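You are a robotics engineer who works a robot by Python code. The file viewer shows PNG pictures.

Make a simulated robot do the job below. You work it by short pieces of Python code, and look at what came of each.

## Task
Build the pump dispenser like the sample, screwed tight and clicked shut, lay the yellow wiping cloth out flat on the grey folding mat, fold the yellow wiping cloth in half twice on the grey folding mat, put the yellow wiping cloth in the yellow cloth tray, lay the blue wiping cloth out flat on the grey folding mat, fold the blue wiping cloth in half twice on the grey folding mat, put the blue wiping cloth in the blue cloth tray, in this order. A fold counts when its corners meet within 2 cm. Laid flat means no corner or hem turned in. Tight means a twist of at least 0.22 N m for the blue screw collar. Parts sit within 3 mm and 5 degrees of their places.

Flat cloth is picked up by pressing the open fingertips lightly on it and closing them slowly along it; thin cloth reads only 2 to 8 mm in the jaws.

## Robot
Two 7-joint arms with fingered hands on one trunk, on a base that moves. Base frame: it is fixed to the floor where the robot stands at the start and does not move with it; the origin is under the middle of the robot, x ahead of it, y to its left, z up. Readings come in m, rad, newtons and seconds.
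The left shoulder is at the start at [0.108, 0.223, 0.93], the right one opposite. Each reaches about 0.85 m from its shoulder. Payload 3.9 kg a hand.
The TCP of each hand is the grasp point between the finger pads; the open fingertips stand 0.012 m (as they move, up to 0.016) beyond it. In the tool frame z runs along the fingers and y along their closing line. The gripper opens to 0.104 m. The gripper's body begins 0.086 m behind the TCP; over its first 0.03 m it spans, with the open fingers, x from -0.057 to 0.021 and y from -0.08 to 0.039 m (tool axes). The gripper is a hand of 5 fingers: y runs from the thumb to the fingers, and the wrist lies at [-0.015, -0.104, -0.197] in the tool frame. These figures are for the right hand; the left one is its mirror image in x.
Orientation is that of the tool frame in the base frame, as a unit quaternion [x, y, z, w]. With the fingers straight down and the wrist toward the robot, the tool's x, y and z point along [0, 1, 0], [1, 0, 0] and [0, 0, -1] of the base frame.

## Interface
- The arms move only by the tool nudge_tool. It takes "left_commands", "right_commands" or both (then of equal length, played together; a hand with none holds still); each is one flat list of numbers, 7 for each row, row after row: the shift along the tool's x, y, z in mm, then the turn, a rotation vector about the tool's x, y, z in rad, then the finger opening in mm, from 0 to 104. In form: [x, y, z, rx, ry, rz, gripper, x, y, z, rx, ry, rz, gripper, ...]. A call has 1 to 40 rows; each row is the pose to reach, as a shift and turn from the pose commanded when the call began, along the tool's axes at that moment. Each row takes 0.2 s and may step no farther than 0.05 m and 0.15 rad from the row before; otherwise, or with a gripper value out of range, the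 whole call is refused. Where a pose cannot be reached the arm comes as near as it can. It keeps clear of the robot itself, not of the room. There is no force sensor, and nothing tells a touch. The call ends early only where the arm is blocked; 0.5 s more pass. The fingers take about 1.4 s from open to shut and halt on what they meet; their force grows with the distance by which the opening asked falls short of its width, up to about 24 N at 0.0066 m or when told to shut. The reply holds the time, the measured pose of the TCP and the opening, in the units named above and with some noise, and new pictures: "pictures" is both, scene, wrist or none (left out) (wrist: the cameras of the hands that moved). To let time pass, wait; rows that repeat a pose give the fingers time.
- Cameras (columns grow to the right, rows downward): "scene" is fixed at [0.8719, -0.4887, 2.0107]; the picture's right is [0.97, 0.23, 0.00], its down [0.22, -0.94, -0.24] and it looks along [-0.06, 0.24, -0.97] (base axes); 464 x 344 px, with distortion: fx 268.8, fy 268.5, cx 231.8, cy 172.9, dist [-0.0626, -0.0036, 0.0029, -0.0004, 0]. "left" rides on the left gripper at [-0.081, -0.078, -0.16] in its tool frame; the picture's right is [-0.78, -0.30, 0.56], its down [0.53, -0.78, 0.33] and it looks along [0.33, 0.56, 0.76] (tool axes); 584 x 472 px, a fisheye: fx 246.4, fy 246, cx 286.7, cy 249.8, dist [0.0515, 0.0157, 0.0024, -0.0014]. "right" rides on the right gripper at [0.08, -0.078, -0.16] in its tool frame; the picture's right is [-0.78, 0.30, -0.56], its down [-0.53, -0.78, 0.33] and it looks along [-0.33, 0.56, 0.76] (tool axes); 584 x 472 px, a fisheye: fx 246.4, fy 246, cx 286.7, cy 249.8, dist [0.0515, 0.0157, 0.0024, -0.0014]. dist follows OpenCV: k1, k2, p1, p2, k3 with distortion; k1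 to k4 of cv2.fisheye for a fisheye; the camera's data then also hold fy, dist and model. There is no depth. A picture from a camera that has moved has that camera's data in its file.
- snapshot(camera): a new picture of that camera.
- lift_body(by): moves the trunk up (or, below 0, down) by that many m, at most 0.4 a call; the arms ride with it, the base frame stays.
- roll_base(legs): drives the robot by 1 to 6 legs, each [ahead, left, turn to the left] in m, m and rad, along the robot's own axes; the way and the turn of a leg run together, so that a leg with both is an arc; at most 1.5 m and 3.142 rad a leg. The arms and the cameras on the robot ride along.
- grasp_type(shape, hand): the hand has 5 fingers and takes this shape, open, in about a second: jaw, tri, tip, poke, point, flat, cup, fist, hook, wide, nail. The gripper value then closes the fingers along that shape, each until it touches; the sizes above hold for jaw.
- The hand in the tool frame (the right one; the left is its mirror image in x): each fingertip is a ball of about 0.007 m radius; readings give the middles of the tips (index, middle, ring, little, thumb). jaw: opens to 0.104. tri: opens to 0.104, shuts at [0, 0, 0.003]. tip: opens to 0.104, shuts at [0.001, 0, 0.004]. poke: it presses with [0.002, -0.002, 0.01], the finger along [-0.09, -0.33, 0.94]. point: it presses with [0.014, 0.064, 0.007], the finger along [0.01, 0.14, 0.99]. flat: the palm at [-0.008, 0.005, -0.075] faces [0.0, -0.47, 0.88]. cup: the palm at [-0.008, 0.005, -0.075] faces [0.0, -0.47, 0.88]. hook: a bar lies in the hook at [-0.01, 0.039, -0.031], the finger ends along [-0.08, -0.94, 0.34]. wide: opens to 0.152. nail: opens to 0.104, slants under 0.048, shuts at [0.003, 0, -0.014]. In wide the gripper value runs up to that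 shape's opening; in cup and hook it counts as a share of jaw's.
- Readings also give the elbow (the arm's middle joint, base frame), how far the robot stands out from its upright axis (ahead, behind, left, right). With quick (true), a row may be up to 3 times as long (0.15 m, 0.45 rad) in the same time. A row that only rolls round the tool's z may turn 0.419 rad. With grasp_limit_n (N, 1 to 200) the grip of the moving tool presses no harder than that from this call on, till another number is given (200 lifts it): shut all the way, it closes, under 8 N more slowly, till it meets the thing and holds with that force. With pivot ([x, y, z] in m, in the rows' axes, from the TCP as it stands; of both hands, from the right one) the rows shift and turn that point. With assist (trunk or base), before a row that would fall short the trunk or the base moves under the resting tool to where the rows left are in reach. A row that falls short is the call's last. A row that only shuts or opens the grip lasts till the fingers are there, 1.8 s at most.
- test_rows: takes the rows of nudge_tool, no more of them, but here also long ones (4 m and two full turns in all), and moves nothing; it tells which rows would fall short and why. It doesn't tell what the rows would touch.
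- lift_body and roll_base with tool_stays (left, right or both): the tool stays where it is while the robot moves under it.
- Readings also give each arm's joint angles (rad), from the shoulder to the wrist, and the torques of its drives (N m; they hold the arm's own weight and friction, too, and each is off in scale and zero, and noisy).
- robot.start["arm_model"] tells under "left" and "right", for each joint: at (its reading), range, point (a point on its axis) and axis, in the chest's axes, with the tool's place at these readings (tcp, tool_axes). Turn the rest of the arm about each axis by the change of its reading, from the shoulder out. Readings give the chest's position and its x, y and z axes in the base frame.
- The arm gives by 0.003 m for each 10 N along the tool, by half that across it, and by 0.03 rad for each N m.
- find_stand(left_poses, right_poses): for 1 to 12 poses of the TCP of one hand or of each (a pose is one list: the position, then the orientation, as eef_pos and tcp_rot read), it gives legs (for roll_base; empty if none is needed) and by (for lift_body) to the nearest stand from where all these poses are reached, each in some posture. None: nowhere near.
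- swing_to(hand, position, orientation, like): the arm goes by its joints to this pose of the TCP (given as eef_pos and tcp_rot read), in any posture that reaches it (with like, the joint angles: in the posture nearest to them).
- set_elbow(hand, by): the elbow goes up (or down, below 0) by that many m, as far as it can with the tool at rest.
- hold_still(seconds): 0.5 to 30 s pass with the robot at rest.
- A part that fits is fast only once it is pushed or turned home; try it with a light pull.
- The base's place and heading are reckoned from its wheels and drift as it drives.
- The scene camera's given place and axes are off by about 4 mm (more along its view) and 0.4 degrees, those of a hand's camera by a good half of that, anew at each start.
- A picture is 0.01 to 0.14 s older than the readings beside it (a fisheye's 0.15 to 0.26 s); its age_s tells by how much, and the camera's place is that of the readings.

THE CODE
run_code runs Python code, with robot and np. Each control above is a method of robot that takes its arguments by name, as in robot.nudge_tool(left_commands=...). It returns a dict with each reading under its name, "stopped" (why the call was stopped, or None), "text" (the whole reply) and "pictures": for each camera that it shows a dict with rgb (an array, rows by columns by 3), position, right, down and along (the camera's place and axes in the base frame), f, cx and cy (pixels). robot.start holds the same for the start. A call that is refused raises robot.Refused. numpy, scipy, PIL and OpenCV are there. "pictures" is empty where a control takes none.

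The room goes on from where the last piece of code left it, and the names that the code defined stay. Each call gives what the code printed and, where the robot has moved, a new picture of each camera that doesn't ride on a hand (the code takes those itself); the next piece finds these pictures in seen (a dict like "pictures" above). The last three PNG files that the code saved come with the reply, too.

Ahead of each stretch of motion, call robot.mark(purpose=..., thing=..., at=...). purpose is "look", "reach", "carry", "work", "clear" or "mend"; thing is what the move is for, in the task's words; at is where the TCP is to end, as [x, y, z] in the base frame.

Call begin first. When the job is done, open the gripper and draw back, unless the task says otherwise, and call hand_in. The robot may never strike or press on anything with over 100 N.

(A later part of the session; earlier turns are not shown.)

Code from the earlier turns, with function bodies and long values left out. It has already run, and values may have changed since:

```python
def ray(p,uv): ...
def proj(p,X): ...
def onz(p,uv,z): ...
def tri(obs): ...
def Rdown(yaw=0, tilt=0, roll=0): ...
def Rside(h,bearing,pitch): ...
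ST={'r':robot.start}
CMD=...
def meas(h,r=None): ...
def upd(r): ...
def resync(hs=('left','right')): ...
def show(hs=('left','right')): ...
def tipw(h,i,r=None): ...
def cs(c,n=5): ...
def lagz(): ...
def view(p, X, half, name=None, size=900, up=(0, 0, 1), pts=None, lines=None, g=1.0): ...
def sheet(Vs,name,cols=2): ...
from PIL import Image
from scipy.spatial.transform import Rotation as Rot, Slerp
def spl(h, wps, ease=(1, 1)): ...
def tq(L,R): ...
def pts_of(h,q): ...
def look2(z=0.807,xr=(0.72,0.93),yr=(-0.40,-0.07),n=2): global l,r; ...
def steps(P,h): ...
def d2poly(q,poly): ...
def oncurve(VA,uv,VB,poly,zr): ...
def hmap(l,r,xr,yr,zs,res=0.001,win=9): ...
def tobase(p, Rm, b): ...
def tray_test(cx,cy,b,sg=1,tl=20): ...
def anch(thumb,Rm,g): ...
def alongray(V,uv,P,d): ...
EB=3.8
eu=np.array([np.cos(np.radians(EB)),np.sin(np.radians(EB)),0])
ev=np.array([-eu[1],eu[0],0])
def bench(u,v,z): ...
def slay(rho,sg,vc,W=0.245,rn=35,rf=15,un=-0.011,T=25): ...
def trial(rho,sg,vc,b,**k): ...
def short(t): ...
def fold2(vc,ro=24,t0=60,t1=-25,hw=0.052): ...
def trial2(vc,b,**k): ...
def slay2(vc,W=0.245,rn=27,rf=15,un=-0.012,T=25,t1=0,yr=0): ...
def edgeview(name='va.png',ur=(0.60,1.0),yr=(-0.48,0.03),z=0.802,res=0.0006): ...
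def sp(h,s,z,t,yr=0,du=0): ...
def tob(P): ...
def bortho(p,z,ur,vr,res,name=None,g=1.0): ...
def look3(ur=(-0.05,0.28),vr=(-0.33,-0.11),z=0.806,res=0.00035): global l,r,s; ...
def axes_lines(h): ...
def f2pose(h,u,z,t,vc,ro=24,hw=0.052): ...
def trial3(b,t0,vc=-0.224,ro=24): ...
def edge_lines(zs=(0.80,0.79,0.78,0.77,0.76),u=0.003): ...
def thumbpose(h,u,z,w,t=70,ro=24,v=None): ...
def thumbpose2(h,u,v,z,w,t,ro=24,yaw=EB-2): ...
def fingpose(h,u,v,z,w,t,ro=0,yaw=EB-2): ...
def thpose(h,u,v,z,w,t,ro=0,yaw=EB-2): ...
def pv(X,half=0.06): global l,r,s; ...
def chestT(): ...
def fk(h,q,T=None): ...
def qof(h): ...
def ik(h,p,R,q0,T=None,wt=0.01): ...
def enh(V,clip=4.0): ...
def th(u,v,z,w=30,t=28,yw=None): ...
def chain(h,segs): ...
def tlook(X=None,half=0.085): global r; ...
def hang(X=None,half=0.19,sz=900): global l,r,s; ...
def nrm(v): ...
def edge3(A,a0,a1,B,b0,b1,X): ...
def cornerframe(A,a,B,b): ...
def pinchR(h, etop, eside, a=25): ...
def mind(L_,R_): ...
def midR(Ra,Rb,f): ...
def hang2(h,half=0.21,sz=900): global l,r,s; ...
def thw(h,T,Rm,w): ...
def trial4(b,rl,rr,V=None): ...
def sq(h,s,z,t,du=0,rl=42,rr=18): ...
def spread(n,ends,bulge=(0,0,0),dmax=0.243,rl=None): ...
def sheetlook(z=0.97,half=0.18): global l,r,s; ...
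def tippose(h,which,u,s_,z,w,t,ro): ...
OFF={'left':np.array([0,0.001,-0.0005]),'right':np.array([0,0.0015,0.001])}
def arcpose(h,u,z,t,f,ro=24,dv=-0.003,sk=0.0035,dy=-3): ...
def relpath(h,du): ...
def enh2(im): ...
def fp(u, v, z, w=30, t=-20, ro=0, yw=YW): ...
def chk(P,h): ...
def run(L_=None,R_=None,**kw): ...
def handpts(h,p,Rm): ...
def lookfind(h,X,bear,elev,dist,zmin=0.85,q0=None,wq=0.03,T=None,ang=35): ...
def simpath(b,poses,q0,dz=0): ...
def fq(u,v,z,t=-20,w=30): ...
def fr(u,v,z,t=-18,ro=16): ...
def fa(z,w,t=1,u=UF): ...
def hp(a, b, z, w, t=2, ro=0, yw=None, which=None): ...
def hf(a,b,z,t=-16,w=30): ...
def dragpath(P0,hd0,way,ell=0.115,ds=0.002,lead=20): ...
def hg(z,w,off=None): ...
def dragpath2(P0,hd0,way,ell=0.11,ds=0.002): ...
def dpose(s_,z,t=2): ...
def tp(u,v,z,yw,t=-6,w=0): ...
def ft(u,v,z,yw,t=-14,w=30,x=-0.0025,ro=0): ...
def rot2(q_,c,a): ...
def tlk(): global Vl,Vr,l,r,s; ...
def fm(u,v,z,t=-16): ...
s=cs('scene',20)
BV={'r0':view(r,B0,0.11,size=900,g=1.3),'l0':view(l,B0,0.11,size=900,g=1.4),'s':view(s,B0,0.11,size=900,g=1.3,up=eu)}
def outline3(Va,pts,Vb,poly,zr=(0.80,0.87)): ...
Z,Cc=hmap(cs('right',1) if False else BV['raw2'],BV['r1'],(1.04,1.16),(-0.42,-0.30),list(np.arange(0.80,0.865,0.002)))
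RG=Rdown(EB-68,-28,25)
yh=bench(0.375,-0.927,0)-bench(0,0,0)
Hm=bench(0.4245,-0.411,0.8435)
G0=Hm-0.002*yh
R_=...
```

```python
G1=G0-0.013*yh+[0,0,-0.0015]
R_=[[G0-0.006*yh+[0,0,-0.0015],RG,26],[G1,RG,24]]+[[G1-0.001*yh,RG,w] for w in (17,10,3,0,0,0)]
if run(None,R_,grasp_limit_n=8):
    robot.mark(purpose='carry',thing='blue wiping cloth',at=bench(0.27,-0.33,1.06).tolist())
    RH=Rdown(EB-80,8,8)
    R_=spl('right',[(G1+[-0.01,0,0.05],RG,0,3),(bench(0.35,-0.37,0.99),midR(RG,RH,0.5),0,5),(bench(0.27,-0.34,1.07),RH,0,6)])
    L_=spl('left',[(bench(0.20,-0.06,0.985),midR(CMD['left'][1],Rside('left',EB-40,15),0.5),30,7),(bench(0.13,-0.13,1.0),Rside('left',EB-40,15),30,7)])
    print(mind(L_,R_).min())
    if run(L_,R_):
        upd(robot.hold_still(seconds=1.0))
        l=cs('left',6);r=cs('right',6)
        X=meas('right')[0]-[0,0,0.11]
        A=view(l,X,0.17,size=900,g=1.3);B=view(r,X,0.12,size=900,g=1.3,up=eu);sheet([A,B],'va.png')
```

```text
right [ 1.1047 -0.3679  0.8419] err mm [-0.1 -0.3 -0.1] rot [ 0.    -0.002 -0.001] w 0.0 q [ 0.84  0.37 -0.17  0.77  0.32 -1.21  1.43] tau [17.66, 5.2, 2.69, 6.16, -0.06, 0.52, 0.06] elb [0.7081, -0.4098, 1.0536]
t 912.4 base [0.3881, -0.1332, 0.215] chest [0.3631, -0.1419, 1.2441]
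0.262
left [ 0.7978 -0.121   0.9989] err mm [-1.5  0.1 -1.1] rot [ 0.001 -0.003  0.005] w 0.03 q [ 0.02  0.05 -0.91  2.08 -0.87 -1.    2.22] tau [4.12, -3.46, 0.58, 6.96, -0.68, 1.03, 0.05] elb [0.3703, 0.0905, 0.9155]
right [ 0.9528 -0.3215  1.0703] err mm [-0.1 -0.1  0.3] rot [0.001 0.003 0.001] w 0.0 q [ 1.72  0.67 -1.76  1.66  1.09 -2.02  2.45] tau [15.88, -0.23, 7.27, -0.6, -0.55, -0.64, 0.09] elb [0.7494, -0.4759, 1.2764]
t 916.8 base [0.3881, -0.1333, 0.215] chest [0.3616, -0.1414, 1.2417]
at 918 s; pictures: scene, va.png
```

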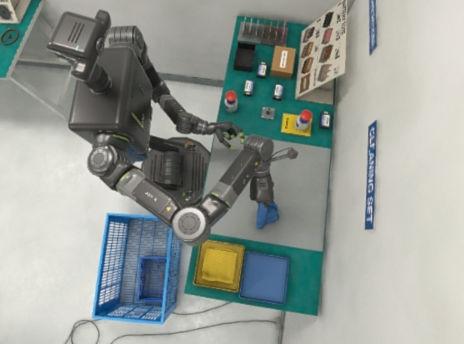

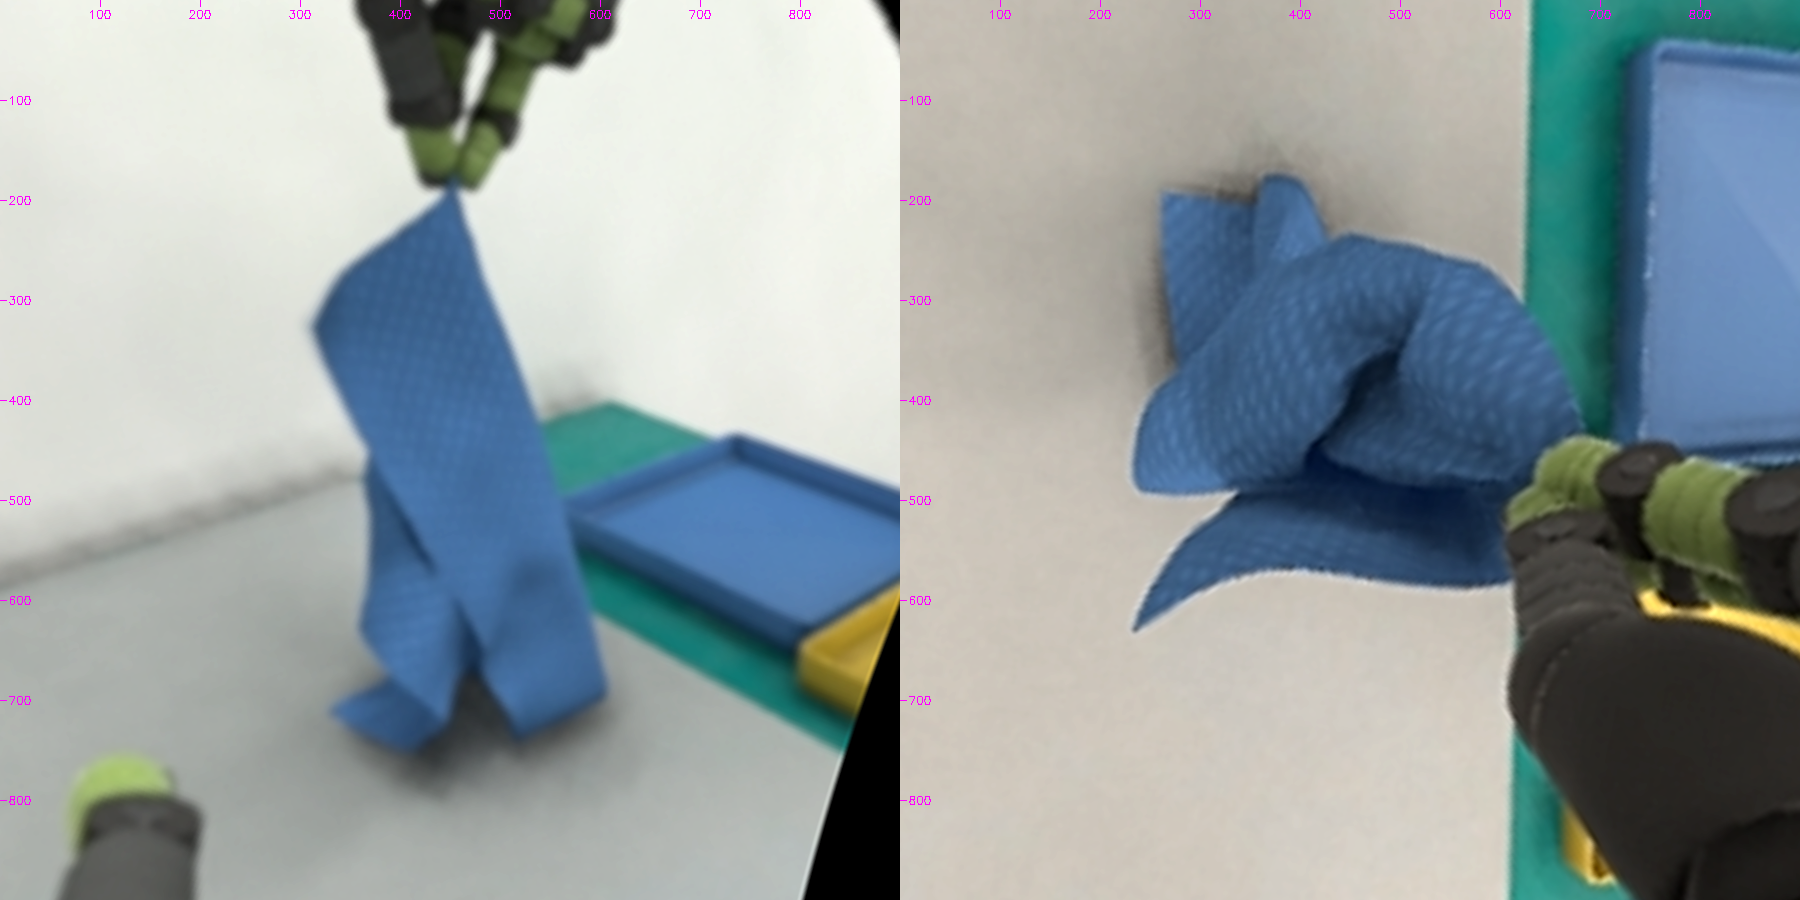

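```python
X,_=tri([(A,(313,325)),(B,(234,632))]);print(tob(X),_)
A2=view(l,X+[0,-0.02,0],0.06,size=900,g=1.4);B2=view(r,X+[0,-0.02,0],0.06,size=900,g=1.4,up=eu);sheet([A2,B2],'va.png')
```

```text
[ 0.2474 -0.2686  1.0268] [array([-0.7,  0.3]), array([1.1, 0.5])]
at 918 s; pictures: va.png
```

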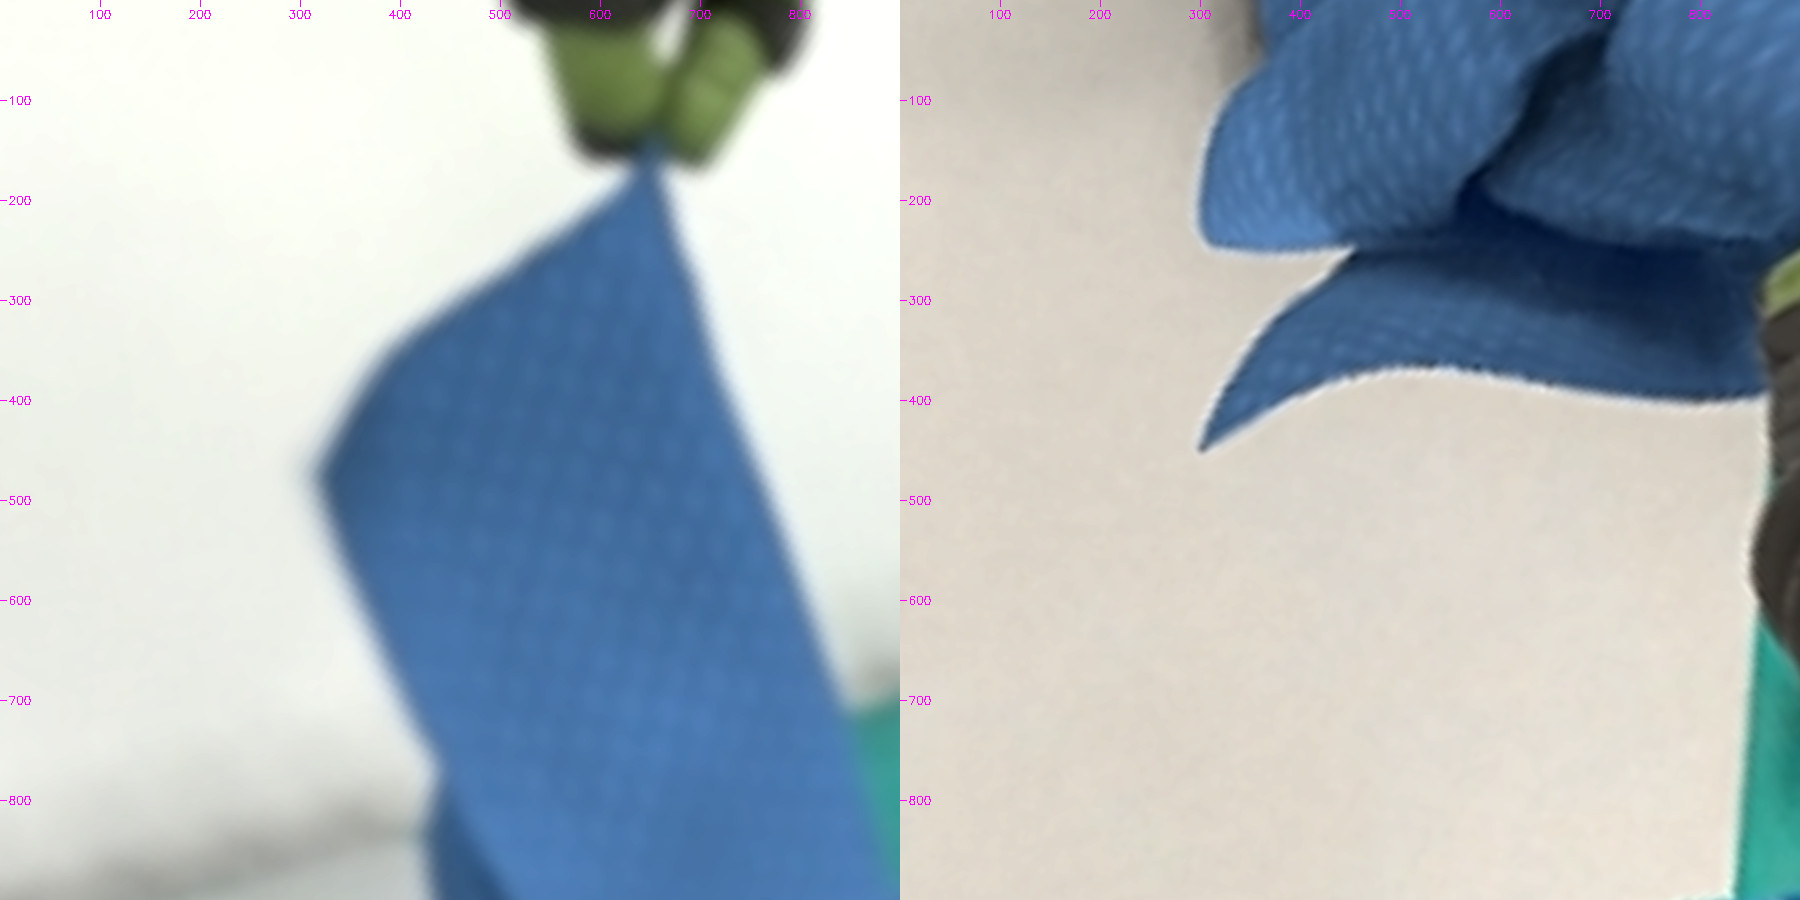

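```python
Xc,e1,e2=cornerframe(A2,[(316,478),(440,312),(365,610)],B2,[(298,453),(500,367),(385,310)])
def tb(d): return np.round([d@eu,d@ev,d[2]],2)
print(tb(e1),tb(e2),tob(Xc))
def curve3(Va,pts,Vb,poly,X0,rng=0.08):
    poly=np.array(poly,float);D=np.vstack([np.linspace(a,b,25) for a,b in zip(poly,poly[1:])]);out=[]
    for a in pts:
        d=ray(Va,a)[0];t0=(X0-Va['position'])@d;T=t0+np.arange(-rng,rng,0.0004);Q=Va['position']+T[:,None]*d;uv=proj(Vb,Q)
        e=np.linalg.norm(uv[:,None]-D[None],axis=2).min(1);i=e.argmin();out.append(Q[i]);print(a,tob(Q[i]).round(4),round(e[i],1),round(np.linalg.norm(Q[i]-X0),3))
    return np.array(out)
E1=curve3(A2,[(350,405),(395,345),(450,305),(530,248),(600,200)],B2,[(298,453),(380,405),(450,376),(520,367),(620,380),(740,400),(860,398)],Xc,0.04)
E2=curve3(A2,[(340,545),(365,610),(400,690),(435,755)],B2,[(298,453),(325,390),(370,325),(420,280),(455,247)],Xc,0.04)
for a in (15,25,35):
    Rm=pinchR('left',e1,e2,a);print(a,'x',tb(Rm[:,0]),'y',tb(Rm[:,1]),'z',tb(Rm[:,2]))
print('now','x',tb(CMD['left'][1][:,0]),'y',tb(CMD['left'][1][:,1]),'z',tb(CMD['left'][1][:,2]))
```

```text
tip [ 0.9254 -0.2512  1.026 ] [[-0.3, 0.1], [0.3, 0.1]] e1 [ 0.49 -0.78  0.4 ] e2 [-0.08 -0.32 -0.95] angle 100.0 n [ 0.87  0.44 -0.22]
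[ 0.43 -0.81  0.4 ] [-0.1  -0.31 -0.95] [ 0.2472 -0.2682  1.026 ]
(350, 405) [ 0.2549 -0.2784  1.0326] 0.6 0.014
(395, 345) [ 0.2597 -0.2888  1.0386] 0.9 0.027
(450, 305) [ 0.2602 -0.2982  1.0429] 1.4 0.037
(530, 248) [ 0.2588 -0.3109  1.0498] 2.4 0.05
(600, 200) [ 0.2581 -0.3225  1.0555] 1.7 0.063
(340, 545) [ 0.2547 -0.2765  1.0135] 1.1 0.017
(365, 610) [ 0.2535 -0.2796  1.004 ] 0.4 0.026
(400, 690) [ 0.2551 -0.2862  0.9905] 0.6 0.041
(435, 755) [ 0.2553 -0.2923  0.9793] 0.1 0.053
15 x [-0.43  0.72 -0.55] y [ 0.9   0.38 -0.22] z [ 0.05 -0.59 -0.81]
25 x [-0.41  0.6  -0.68] y [ 0.9   0.38 -0.22] z [ 0.13 -0.7  -0.7 ]
35 x [-0.39  0.47 -0.79] y [ 0.9   0.38 -0.22] z [ 0.2  -0.8  -0.57]
now x [-0.2   0.17 -0.97] y [0.64 0.77 0.  ] z [ 0.74 -0.62 -0.26]
at 918 s; pictures: none, as the robot has not moved
```

```python
e1=nrm(E1[1]-Xc);e2=nrm(E2[1]-Xc);dd=nrm(e1+e2);RL=pinchR('left',e1,e2,48);GL=Xc+0.016*dd-0.003*RL[:,2]
print(tb(RL[:,0]),tb(RL[:,1]),tb(RL[:,2]),tob(GL))
robot.mark(purpose='reach',thing='blue wiping cloth',at=GL.tolist())
L_=spl('left',[(GL-0.06*RL[:,2],RL,28,6),(GL,RL,26,5)])
print(mind(L_,[CMD['right']]).min())
if run(L_,None):
    l=cs('left',5);r=cs('right',5)
    A2=view(l,GL,0.05,size=900,g=1.4);B2=view(r,GL,0.05,size=900,g=1.4,up=eu);sheet([A2,B2],'va.png')
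```

```text
[-0.13  0.18 -0.97] [ 0.86  0.51 -0.02] [ 0.5  -0.84 -0.22] [ 0.2535 -0.2789  1.0223]
0.079
left [ 0.9314 -0.2632  1.021 ] err mm [-1.  -1.7 -1.3] rot [-0.004  0.003  0.006] w 0.0283 q [ 0.68 -0.09 -1.14  1.48 -0.45 -0.83  2.47] tau [12.76, -6.12, 4.26, 6.62, -0.69, 0.64, -0.02] elb [0.5643, 0.0867, 0.9928]
t 921.3 base [0.3881, -0.1332, 0.215] chest [0.3624, -0.1424, 1.243]
at 921 s; pictures: scene, va.png
```

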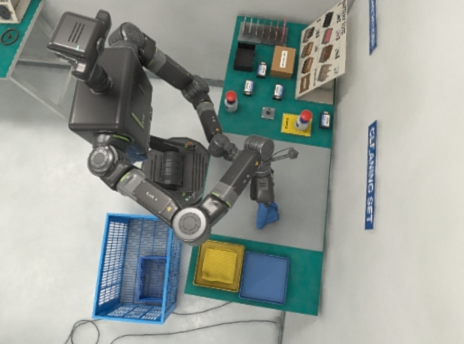

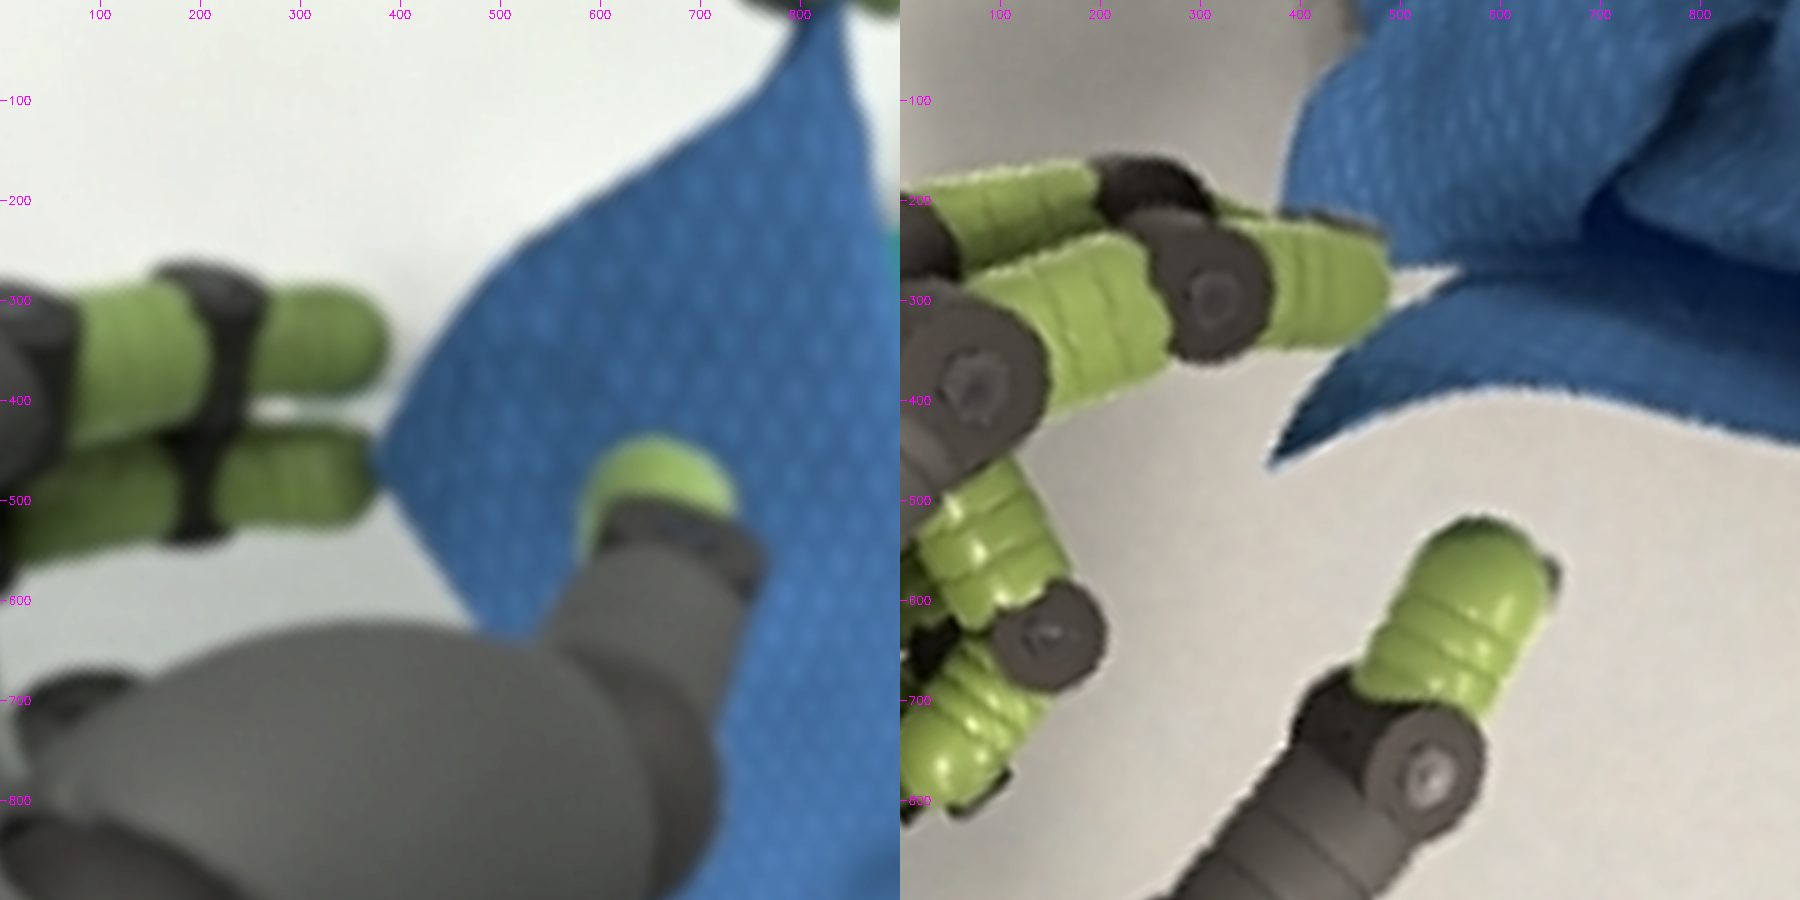

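```python
L_=[[GL,RL,w] for w in (18,10,2,0,0,0)]
if run(L_,None,grasp_limit_n=9):
    robot.mark(purpose='carry',thing='blue wiping cloth',at=bench(0.22,-0.22,1.185).tolist())
    pR=CMD['right'][0];RR0=CMD['right'][1]
    RW=Rside('right',EB+35,15)
    R_=[[pR,RR0,14],[pR,RR0,26]]+chain('right',[[(pR+[0,0,0.001],RR0,26,1)],[(bench(0.28,-0.40,1.085),midR(RR0,RW,0.12),30,4),(bench(0.23,-0.47,1.04),midR(RR0,RW,0.55),30,9),(bench(0.13,-0.43,0.97),RW,30,9)]])[1:]
    RLh=Rside('left',EB-55,38)
    L_=[CMD['left']]*5+spl('left',[(bench(0.235,-0.235,1.10),midR(RL,RLh,0.5),0,8),(bench(0.22,-0.22,1.185),RLh,0,9)])
    print(mind(L_,R_).min(),steps(R_,'right'),tq(L_,R_))
    ok=run(L_,R_)
    if ok:
        upd(robot.hold_still(seconds=1.0));A,B=hang2('left')
```

```text
left [ 0.9313 -0.2634  1.0212] err mm [-1.1 -1.9 -1.1] rot [-0.004  0.003  0.006] w 0.0 q [ 0.68 -0.09 -1.14  1.49 -0.45 -0.83  2.47] tau [12.34, -5.97, 3.81, 6.17, -0.75, 0.68, 0.06] elb [0.5643, 0.0867, 0.9928]
t 924.7 base [0.3881, -0.1332, 0.215] chest [0.3624, -0.1424, 1.243]
0.079 (np.float64(0.019054590282367587), 0.06371356120703167) right hand would fall short: row 20, 21, 22, 23, 24 (row 20: joint 3, 7 at its end (1 is at the shoulder); short by 0.014 m and 0.052 rad; another posture of the arm reaches the last pose; with assist the robot looks for a place from which the rows are in reach)
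right hand would fall short: row 20, 21, 22, 23, 24 (row 20: joint 3, 7 at its end (1 is at the shoulder); short by 0.014 m and 0.052 rad; another posture of the arm reaches the last pose; with assist the robot looks for a place from which the rows are in reach)
at 925 s; pictures: scene
```

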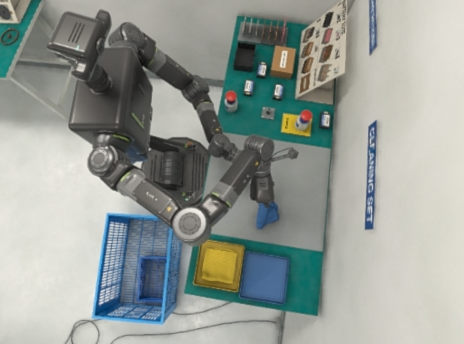

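```python
def mkR(mid,RWx,pw):
    return [[pR,RR0,14],[pR,RR0,26]]+spl('right',[(bench(0.285,-0.39,1.075),Rdown(EB-68,6,10),30,3)]+mid+[(pw,RWx,30,7)])
CMD['right'][2]=26
for nm,mid in {'a':[(bench(0.27,-0.47,1.0),Rdown(EB-15,10,15),30,8)],'b':[(bench(0.26,-0.46,0.97),Rdown(EB-20,15,30),30,8)],'c':[(bench(0.26,-0.46,1.0),Rdown(EB-30,25,35),30,8)],'d':[(bench(0.26,-0.46,0.98),Rdown(EB,0,0),30,10)]}.items():
    R_=mkR(mid,RW,bench(0.15,-0.43,0.97));print(nm,np.round(steps(R_,'right'),3),tq(L_,R_)[:170])
CMD['right'][2]=0
print(Rot.from_matrix(RW@Rdown(EB-15,10,15).T).magnitude())
```

```text
a [0.025 0.171] right hand would fall short: row 18, 19, 20, 21, 22 (row 18: joint 3, 7 at its end (1 is at the shoulder); short by 0.008 m and 0.07 rad; another posture of the arm reach
b [0.022 0.136] right hand would fall short: row 17, 18, 19, 20, 21, 22 (row 17: joint 7 at its end (1 is at the shoulder); short by 0.018 m and 0.122 rad; another posture of the arm rea
c [0.022 0.121] right hand would fall short: row 16 (row 16: joint 7 at its end (1 is at the shoulder); short by 0.005 m and 0.035 rad; another posture of the arm reaches the last pose; 
d [0.022 0.226] right hand would fall short: row 21, 22 (row 21: joint 3, 7 at its end (1 is at the shoulder); short by 0.014 m and 0.209 rad; another posture of the arm reaches the last
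1.199043909334129
at 928 s; pictures: scene
```

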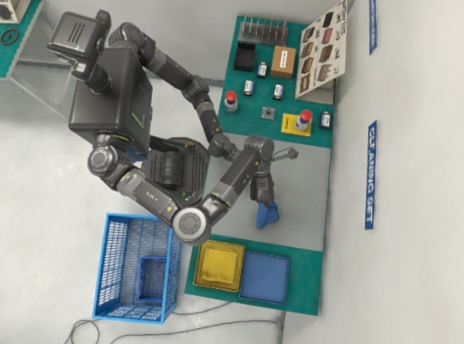

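```python
pC=bench(0.275,-0.43,1.06);RC=Rdown(EB-60,10,15)
qC,e=ik('right',pC,RC,qof('right'));print(qC.round(2),e)
pW=bench(0.14,-0.44,0.97)
qW,e=ik('right',pW,RW,np.array([0.0,0.3,-0.7,2.0,-0.8,-1.0,2.2]));print(qW.round(2),e,fk('right',qW)[2][3].round(2))
for f in np.linspace(0,1,6):
    p_,R__,Pj=fk('right',qC+(qW-qC)*f);Q,rr=handpts('right',p_,R__);print(tob(p_).round(3),'zmin',(Q[:,2]-rr).min().round(3),'vmax',max(tob(x)[1] for x in Q).round(2),'elb',Pj[3].round(2))
CMD['right'][2]=26
R_=[[pR,RR0,14],[pR,RR0,26]]+spl('right',[(pC,RC,30,6)])
CMD['right'][2]=0
L_=[CMD['left']]*5+spl('left',[(bench(0.235,-0.235,1.10),midR(RL,RLh,0.5),0,7),(bench(0.22,-0.22,1.185),RLh,0,7)])
print(mind(L_,R_),tq(L_,R_))
```

```text
[ 1.75  1.08 -1.85  1.95  0.77 -1.63  2.15] 0.00011613882422848685
[-0.72  0.59  0.29  2.24 -0.44 -0.4   2.52] 0.0002539342996667831 [ 0.33 -0.57  1.03]
[ 0.275 -0.43   1.06 ] zmin 1.043 vmax -0.32 elb [ 0.67 -0.59  1.27]
[ 0.286 -0.29   1.014] zmin 0.999 vmax -0.24 elb [ 0.69 -0.57  1.18]
[ 0.268 -0.207  1.001] zmin 0.97 vmax -0.19 elb [ 0.66 -0.55  1.09]
[ 0.25  -0.219  1.001] zmin 0.955 vmax -0.2 elb [ 0.57 -0.55  1.02]
[ 0.216 -0.315  0.985] zmin 0.934 vmax -0.3 elb [ 0.45 -0.56  0.99]
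[ 0.14 -0.44  0.97] zmin 0.924 vmax -0.42 elb [ 0.33 -0.57  1.03]
[0.079 0.079 0.086 0.099 0.116 0.136 0.155 0.164 0.164 0.163 0.154 0.147 0.139 0.131 0.124 0.118 0.114 0.111 0.11 ] every row is in reach
at 930 s; pictures: scene
```

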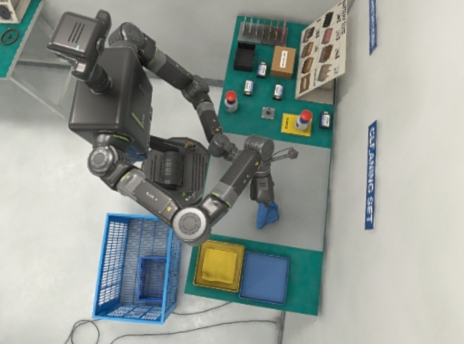

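```python
CMD['right'][2]=26
R_=[[pR,RR0,14],[pR,RR0,26]]+spl('right',[(bench(0.285,-0.40,1.07),Rdown(EB-68,6,10),30,3),(bench(0.25,-0.47,0.985),Rdown(EB-15,15,22),30,11)])
CMD['right'][2]=0
print(mind(L_,R_).min())
if run(L_,R_):
    print(ST['r']['right_elbow'])
    if ST['r']['right_elbow'][2]>1.08:
        upd(robot.set_elbow(hand='right',by=-0.16));show(['right'])
    R_=spl('right',[(bench(0.14,-0.44,0.97),RW,30,9)]);print(tq(None,R_))
```

```text
0.079
left [ 0.8935 -0.206   1.1845] err mm [-1.6 -1.1 -0.5] rot [ 0.002  0.002 -0.001] w 0.0 q [ 1.29 -0.03 -1.13  1.79  0.34 -1.64  2.18] tau [14.67, -1.36, 6.56, 2.52, -0.88, 0.62, 0.03] elb [0.6697, 0.1271, 1.1587]
right [ 0.9421 -0.4538  0.9866] err mm [ 0.5 -1.4  1.6] rot [-0.001  0.    -0.006] w 0.0298 q [ 1.76  1.55 -2.13  1.96  0.48 -0.5   1.61] tau [8.15, -1.07, 8.11, 1.0, -0.36, 0.35, 0.04] elb [0.5418, -0.6616, 1.2368]
t 937.7 base [0.3881, -0.1332, 0.215] chest [0.3617, -0.1445, 1.2418]
[0.5418, -0.6616, 1.2368]
right [ 0.9419 -0.4519  0.986 ] err mm [0.3 0.5 1. ] rot [-0.001  0.    -0.006] w 0.0298 q [ 1.76  1.55 -2.12  1.97  0.48 -0.5   1.61] tau [7.73, -1.68, 7.62, 0.74, -0.39, 0.46, 0.07] elb [0.5439, -0.6656, 1.2344]
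t 941.6 base [0.3881, -0.1332, 0.215] chest [0.3624, -0.143, 1.2419]
every row is in reach
at 942 s; pictures: scene
```

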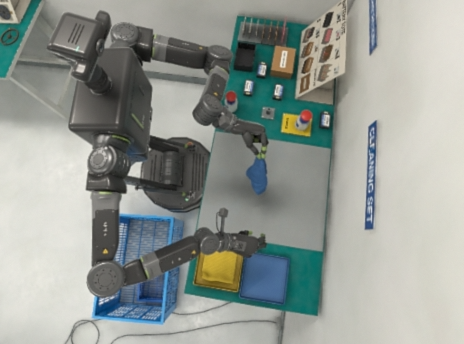

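```python
l=cs('left',5);r=cs('right',5);s=cs('scene',8)
X=meas('left')[0]-[0,0,0.2]
sheet([view(r,X,0.22,size=620,g=1.3),view(l,X,0.13,size=620,g=1.4,up=eu),view(s,X,0.13,size=620,g=1.3,up=eu)],'va.png',3)
print(tob(r['position']),tob(l['position']))
```

```text
Traceback (most recent call last):
  File "code410", line 1, in <module>
    l=cs('left',5);r=cs('right',5);s=cs('scene',8)
  File "code13", line 7, in cs
    def cs(c,n=5): return corr(snap(c,n),MOUNT[c])
                          ~~~~^^^^^^^^^^^^^^^^^^^^
  File "code12", line 36, in corr
    q=dict(p);R=RC(p);pos=p['position']+R@d[:3];R=R@Rot.from_rotvec(d[3:]).as_matrix()
                ~~^^^
TypeError: 'numpy.ndarray' object is not callable
at 942 s; pictures: none, as the robot has not moved
```

```python
def RC(p): return np.c_[p['right'],p['down'],p['along']]
l=cs('left',5);r=cs('right',5);s=cs('scene',8)
X=meas('left')[0]-[0,0,0.2]
sheet([view(r,X,0.22,size=620,g=1.3),view(l,X,0.13,size=620,g=1.4,up=eu),view(s,X,0.13,size=620,g=1.3,up=eu)],'va.png',3)
print(tob(r['position']),tob(l['position']))
```

```text
[ 0.1354 -0.4214  1.1393] [ 0.112  -0.2019  1.3448]
at 942 s; pictures: va.png
```

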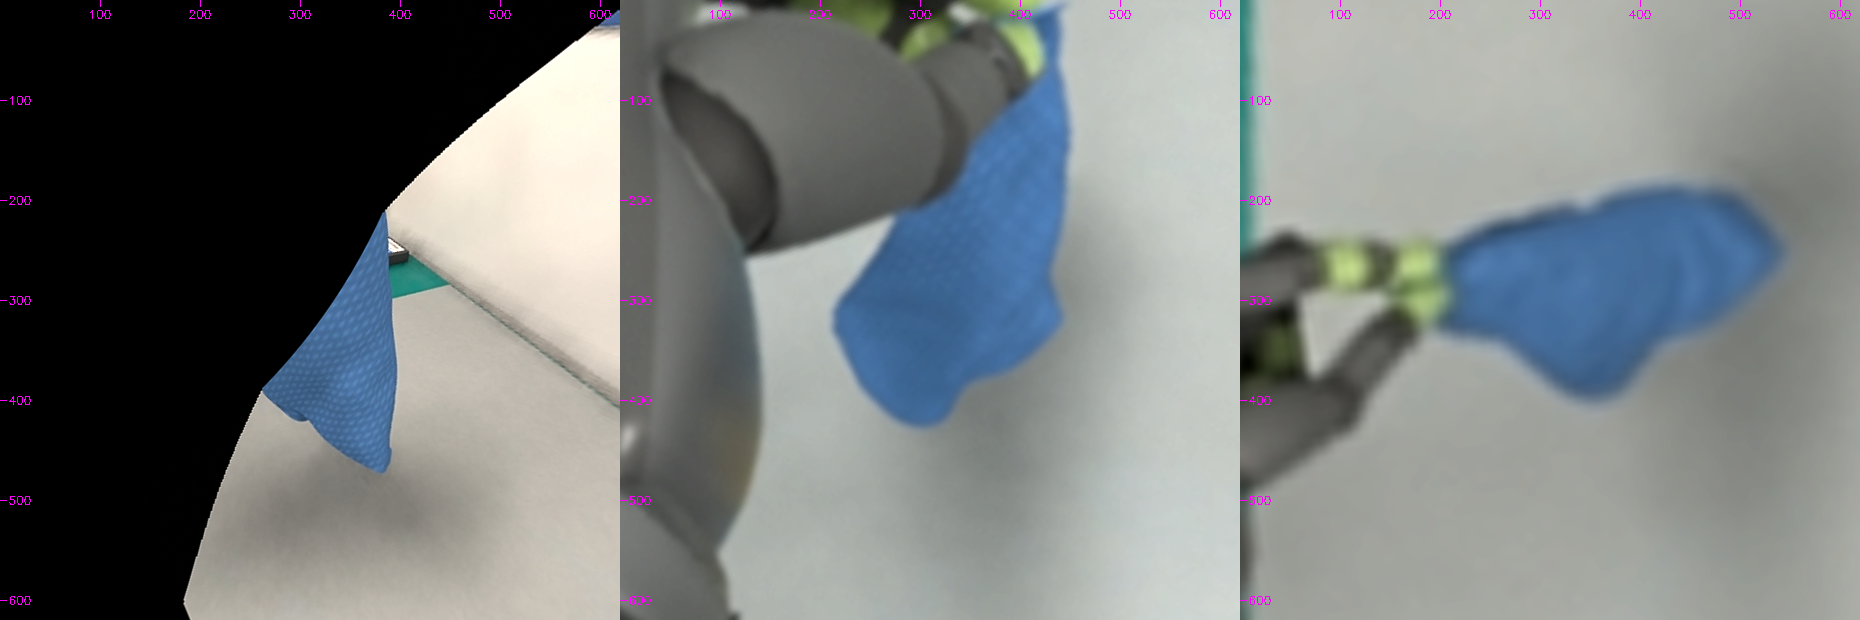

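```python
robot.mark(purpose='reach',thing='blue wiping cloth',at=bench(0.2,-0.28,0.95).tolist())
if run(None,R_):
    l=cs('left',5);r=cs('right',5);s=cs('scene',8)
    A=view(r,X,0.22,size=900,g=1.4);B=view(l,X,0.13,size=900,g=1.4,up=eu);sheet([A,B],'va.png');print(tob(r['position']))
```

```text
right [ 0.8288 -0.43    0.9715] err mm [-1.1 -0.2  1.5] rot [ 0.003 -0.003 -0.003] w 0.03 q [ 2.06  2.13 -2.58  2.47 -0.55 -0.71  3.03] tau [0.26, -3.73, 5.53, 4.16, -0.69, -0.09, 0.0] elb [0.3825, -0.6557, 1.0738]
t 947.9 base [0.3881, -0.1332, 0.215] chest [0.3735, -0.1402, 1.1604]
[-0.0171 -0.4523  1.0917]
at 948 s; pictures: scene, va.png
```

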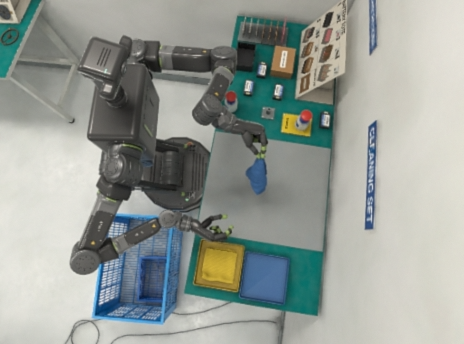

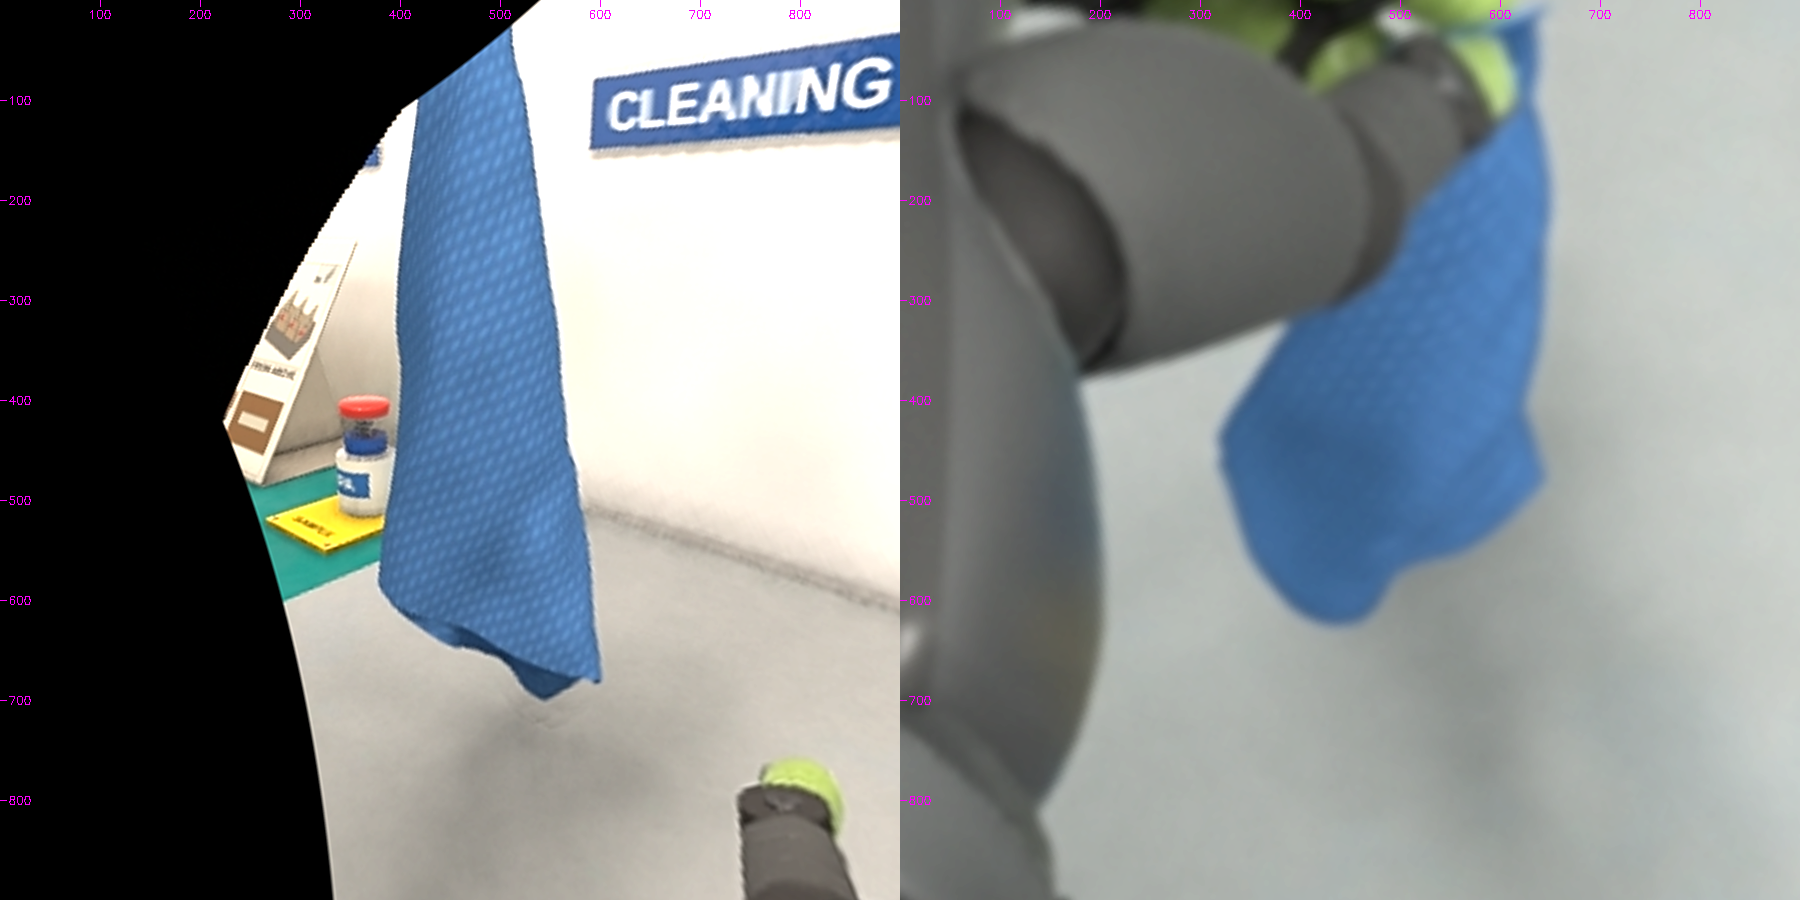

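```python
for a in [(545,700),(602,682),(382,590)]: print(a,tob(alongray(A,a,X)) if False else tob(A['position']+ray(A,a)[0]*np.linalg.norm((X-A['position'])[:2])/np.linalg.norm(ray(A,a)[0][:2])).round(3))
q0=qof('right')
for pw_,bear in [(bench(0.14,-0.50,0.99),45),(bench(0.20,-0.52,1.0),60),(bench(0.2,-0.48,1.0),70)]:
    Rw_=Rside('right',EB+bear,15)
    for like in ([0.0,0.3,-0.7,2.0,-0.8,-1.0,2.2],[0.0,0.8,-0.3,1.8,0,-1.0,1.5]):
        qW,e=ik('right',pw_,Rw_,np.array(like));print(tob(pw_).round(2),bear,qW.round(2),round(e,3),fk('right',qW)[2][3].round(2))
        o=[]
        for f in np.linspace(0,1,9):
            p_,R__,Pj=fk('right',q0+(qW-q0)*f);Q,rr=handpts('right',p_,R__);o.append((np.linalg.norm(Q[:,:2]-X[:2],axis=1)-rr).min().round(2));o.append((Q[:,2]-rr).min().round(2))
        print('   dist',o[0::2],'z',o[1::2])
```

```text
(545, 700) [ 0.252 -0.261  0.843]
(602, 682) [ 0.268 -0.286  0.858]
(382, 590) [ 0.192 -0.197  0.909]
[ 0.14 -0.5   0.99] 45 [-1.14  0.87  0.9   2.26  0.18 -0.15  2.39] 0.001 [ 0.34 -0.64  1.07]
   dist [np.float64(0.21), np.float64(0.21), np.float64(0.16), np.float64(0.1), np.float64(0.04), np.float64(0.03), np.float64(0.06), np.float64(0.14), np.float64(0.27)] z [np.float64(0.93), np.float64(0.95), np.float64(0.96), np.float64(0.95), np.float64(0.95), np.float64(0.95), np.float64(0.94), np.float64(0.94), np.float64(0.94)]
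[ 0.14 -0.5   0.99] 45 [-0.54  0.47  0.87  2.26  1.2  -0.68  1.06] 0.0 [ 0.35 -0.54  0.91]
   dist [np.float64(0.21), np.float64(0.2), np.float64(0.14), np.float64(0.06), np.float64(0.0), np.float64(0.0), np.float64(0.02), np.float64(0.12), np.float64(0.27)] z [np.float64(0.93), np.float64(0.96), np.float64(0.99), np.float64(1.0), np.float64(1.0), np.float64(1.02), np.float64(1.01), np.float64(0.98), np.float64(0.94)]
[ 0.2  -0.52  1.  ] 60 [-1.12  1.15  0.94  1.89 -0.3   0.26  2.99] 0.001 [ 0.42 -0.67  1.1 ]
   dist [np.float64(0.21), np.float64(0.23), np.float64(0.2), np.float64(0.15), np.float64(0.11), np.float64(0.08), np.float64(0.11), np.float64(0.18), np.float64(0.28)] z [np.float64(0.93), np.float64(0.95), np.float64(0.97), np.float64(0.97), np.float64(0.96), np.float64(0.95), np.float64(0.95), np.float64(0.94), np.float64(0.95)]
[ 0.2  -0.52  1.  ] 60 [-0.04  0.51  0.88  1.89  1.43 -1.16  0.66] 0.0 [ 0.48 -0.52  0.88]
   dist [np.float64(0.21), np.float64(0.23), np.float64(0.21), np.float64(0.14), np.float64(0.1), np.float64(0.09), np.float64(0.11), np.float64(0.17), np.float64(0.28)] z [np.float64(0.93), np.float64(0.98), np.float64(1.02), np.float64(1.05), np.float64(1.07), np.float64(1.08), np.float64(1.06), np.float64(1.02), np.float64(0.95)]
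[ 0.2  -0.48  1.  ] 70 [-1.02  1.21  0.85  1.86 -0.33  0.39  2.99] 0.001 [ 0.44 -0.67  1.1 ]
   dist [np.float64(0.21), np.float64(0.23), np.float64(0.21), np.float64(0.16), np.float64(0.11), np.float64(0.09), np.float64(0.1), np.float64(0.15), np.float64(0.24)] z [np.float64(0.93), np.float64(0.95), np.float64(0.96), np.float64(0.97), np.float64(0.96), np.float64(0.96), np.float64(0.95), np.float64(0.95), np.float64(0.95)]
[ 0.2  -0.48  1.  ] 70 [ 0.03  0.51  0.81  1.86  1.5  -1.27  0.59] 0.0 [ 0.5  -0.51  0.88]
   dist [np.float64(0.21), np.float64(0.23), np.float64(0.21), np.float64(0.14), np.float64(0.1), np.float64(0.09), np.float64(0.1), np.float64(0.15), np.float64(0.24)] z [np.float64(0.93), np.float64(0.98), np.float64(1.02), np.float64(1.05), np.float64(1.06), np.float64(1.07), np.float64(1.05), np.float64(1.01), np.float64(0.95)]
at 948 s; pictures: none, as the robot has not moved
```

```python
pw_=bench(0.20,-0.50,1.0);Rw_=Rside('right',EB+68,15)
qW,e=ik('right',pw_,Rw_,np.array([0,0.5,0.85,1.88,1.45,-1.2,0.6]));print(qW.round(2))
r_=upd(robot.swing_to(hand='right',position=pw_.tolist(),orientation=Rot.from_matrix(Rw_).as_quat().tolist(),like=qW.tolist()));resync(['right']);show()
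if not r_['stopped'] and ST['r']['chest position'][2]<1.22:
    r_=upd(robot.lift_body(by=float(1.243-ST['r']['chest position'][2]),tool_stays='both'));resync();show();print(r_['stopped'])
for yw,t_,ro in [(-70,10,-15),(-85,10,-10),(-60,15,-25)]:
    L_=spl('left',[(bench(0.22,-0.23,1.17),Rdown(EB+yw,t_,ro),0,18)]);print(yw,np.round(steps(L_,'left'),3),tq(L_,None)[:150])
```

```text
[ 0.01  0.53  0.84  1.83  1.52 -1.25  0.58]
left [ 0.8924 -0.205   1.1848] err mm [-2.7 -0.1 -0.2] rot [ 0.003  0.001 -0.003] w 0.0 q [ 1.32 -0.03 -1.13  1.79  0.36 -1.64  2.18] tau [15.26, -1.06, 6.26, 2.17, -0.91, 0.64, 0.07] elb [0.668, 0.1287, 1.1599]
right [ 0.8923 -0.4857  0.9999] err mm [0. 0. 0.] rot [0. 0. 0.] w 0.03 q [ 1.83  1.73 -2.42  1.69  0.66  0.5   2.06] tau [4.41, -2.29, 7.26, 1.12, 0.31, 0.94, 0.04] elb [0.4841, -0.6773, 1.2091]
t 951.4 base [0.3881, -0.1332, 0.215] chest [0.3617, -0.1433, 1.234]
-70 [0.001 0.103] every row is in reach
-85 [0.001 0.117] every row is in reach
-60 [0.001 0.092] every row is in reach
at 952 s; pictures: scene
```

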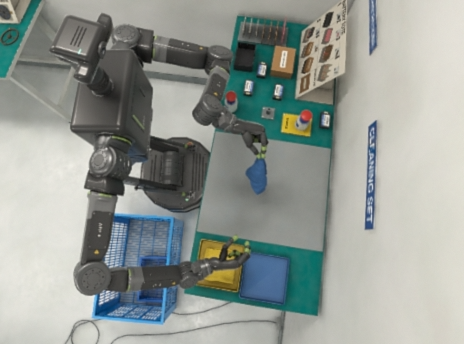

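```python
robot.mark(purpose='work',thing='blue wiping cloth',at=bench(0.22,-0.23,1.17).tolist())
L_=spl('left',[(bench(0.22,-0.23,1.17),Rdown(EB-72,10,-15),0,16)])
if run(L_,None):
    upd(robot.hold_still(seconds=1.0))
    l=cs('left',5);r=cs('right',5);X=meas('left')[0]-[0,0,0.2]
    A=view(r,X,0.2,size=900,g=1.4);B=view(l,X,0.13,size=900,g=1.4,up=eu);sheet([A,B],'va.png');print(tob(r['position']),tob(l['position']))
```

```text
left [ 0.8948 -0.2145  1.1691] err mm [-1.   0.4 -0.9] rot [ 0.001 -0.001 -0.003] w 0.0 q [ 1.58 -0.06 -1.15  0.94  1.87 -1.25 -0.38] tau [17.9, 0.38, 6.1, 2.49, 0.49, 0.92, 0.12] elb [0.6792, 0.1185, 1.2428]
t 955.6 base [0.3881, -0.1332, 0.215] chest [0.3629, -0.1434, 1.2329]
[ 0.0784 -0.5951  1.1207] [ 0.1515 -0.1397  1.3281]
at 958 s; pictures: scene, va.png
```

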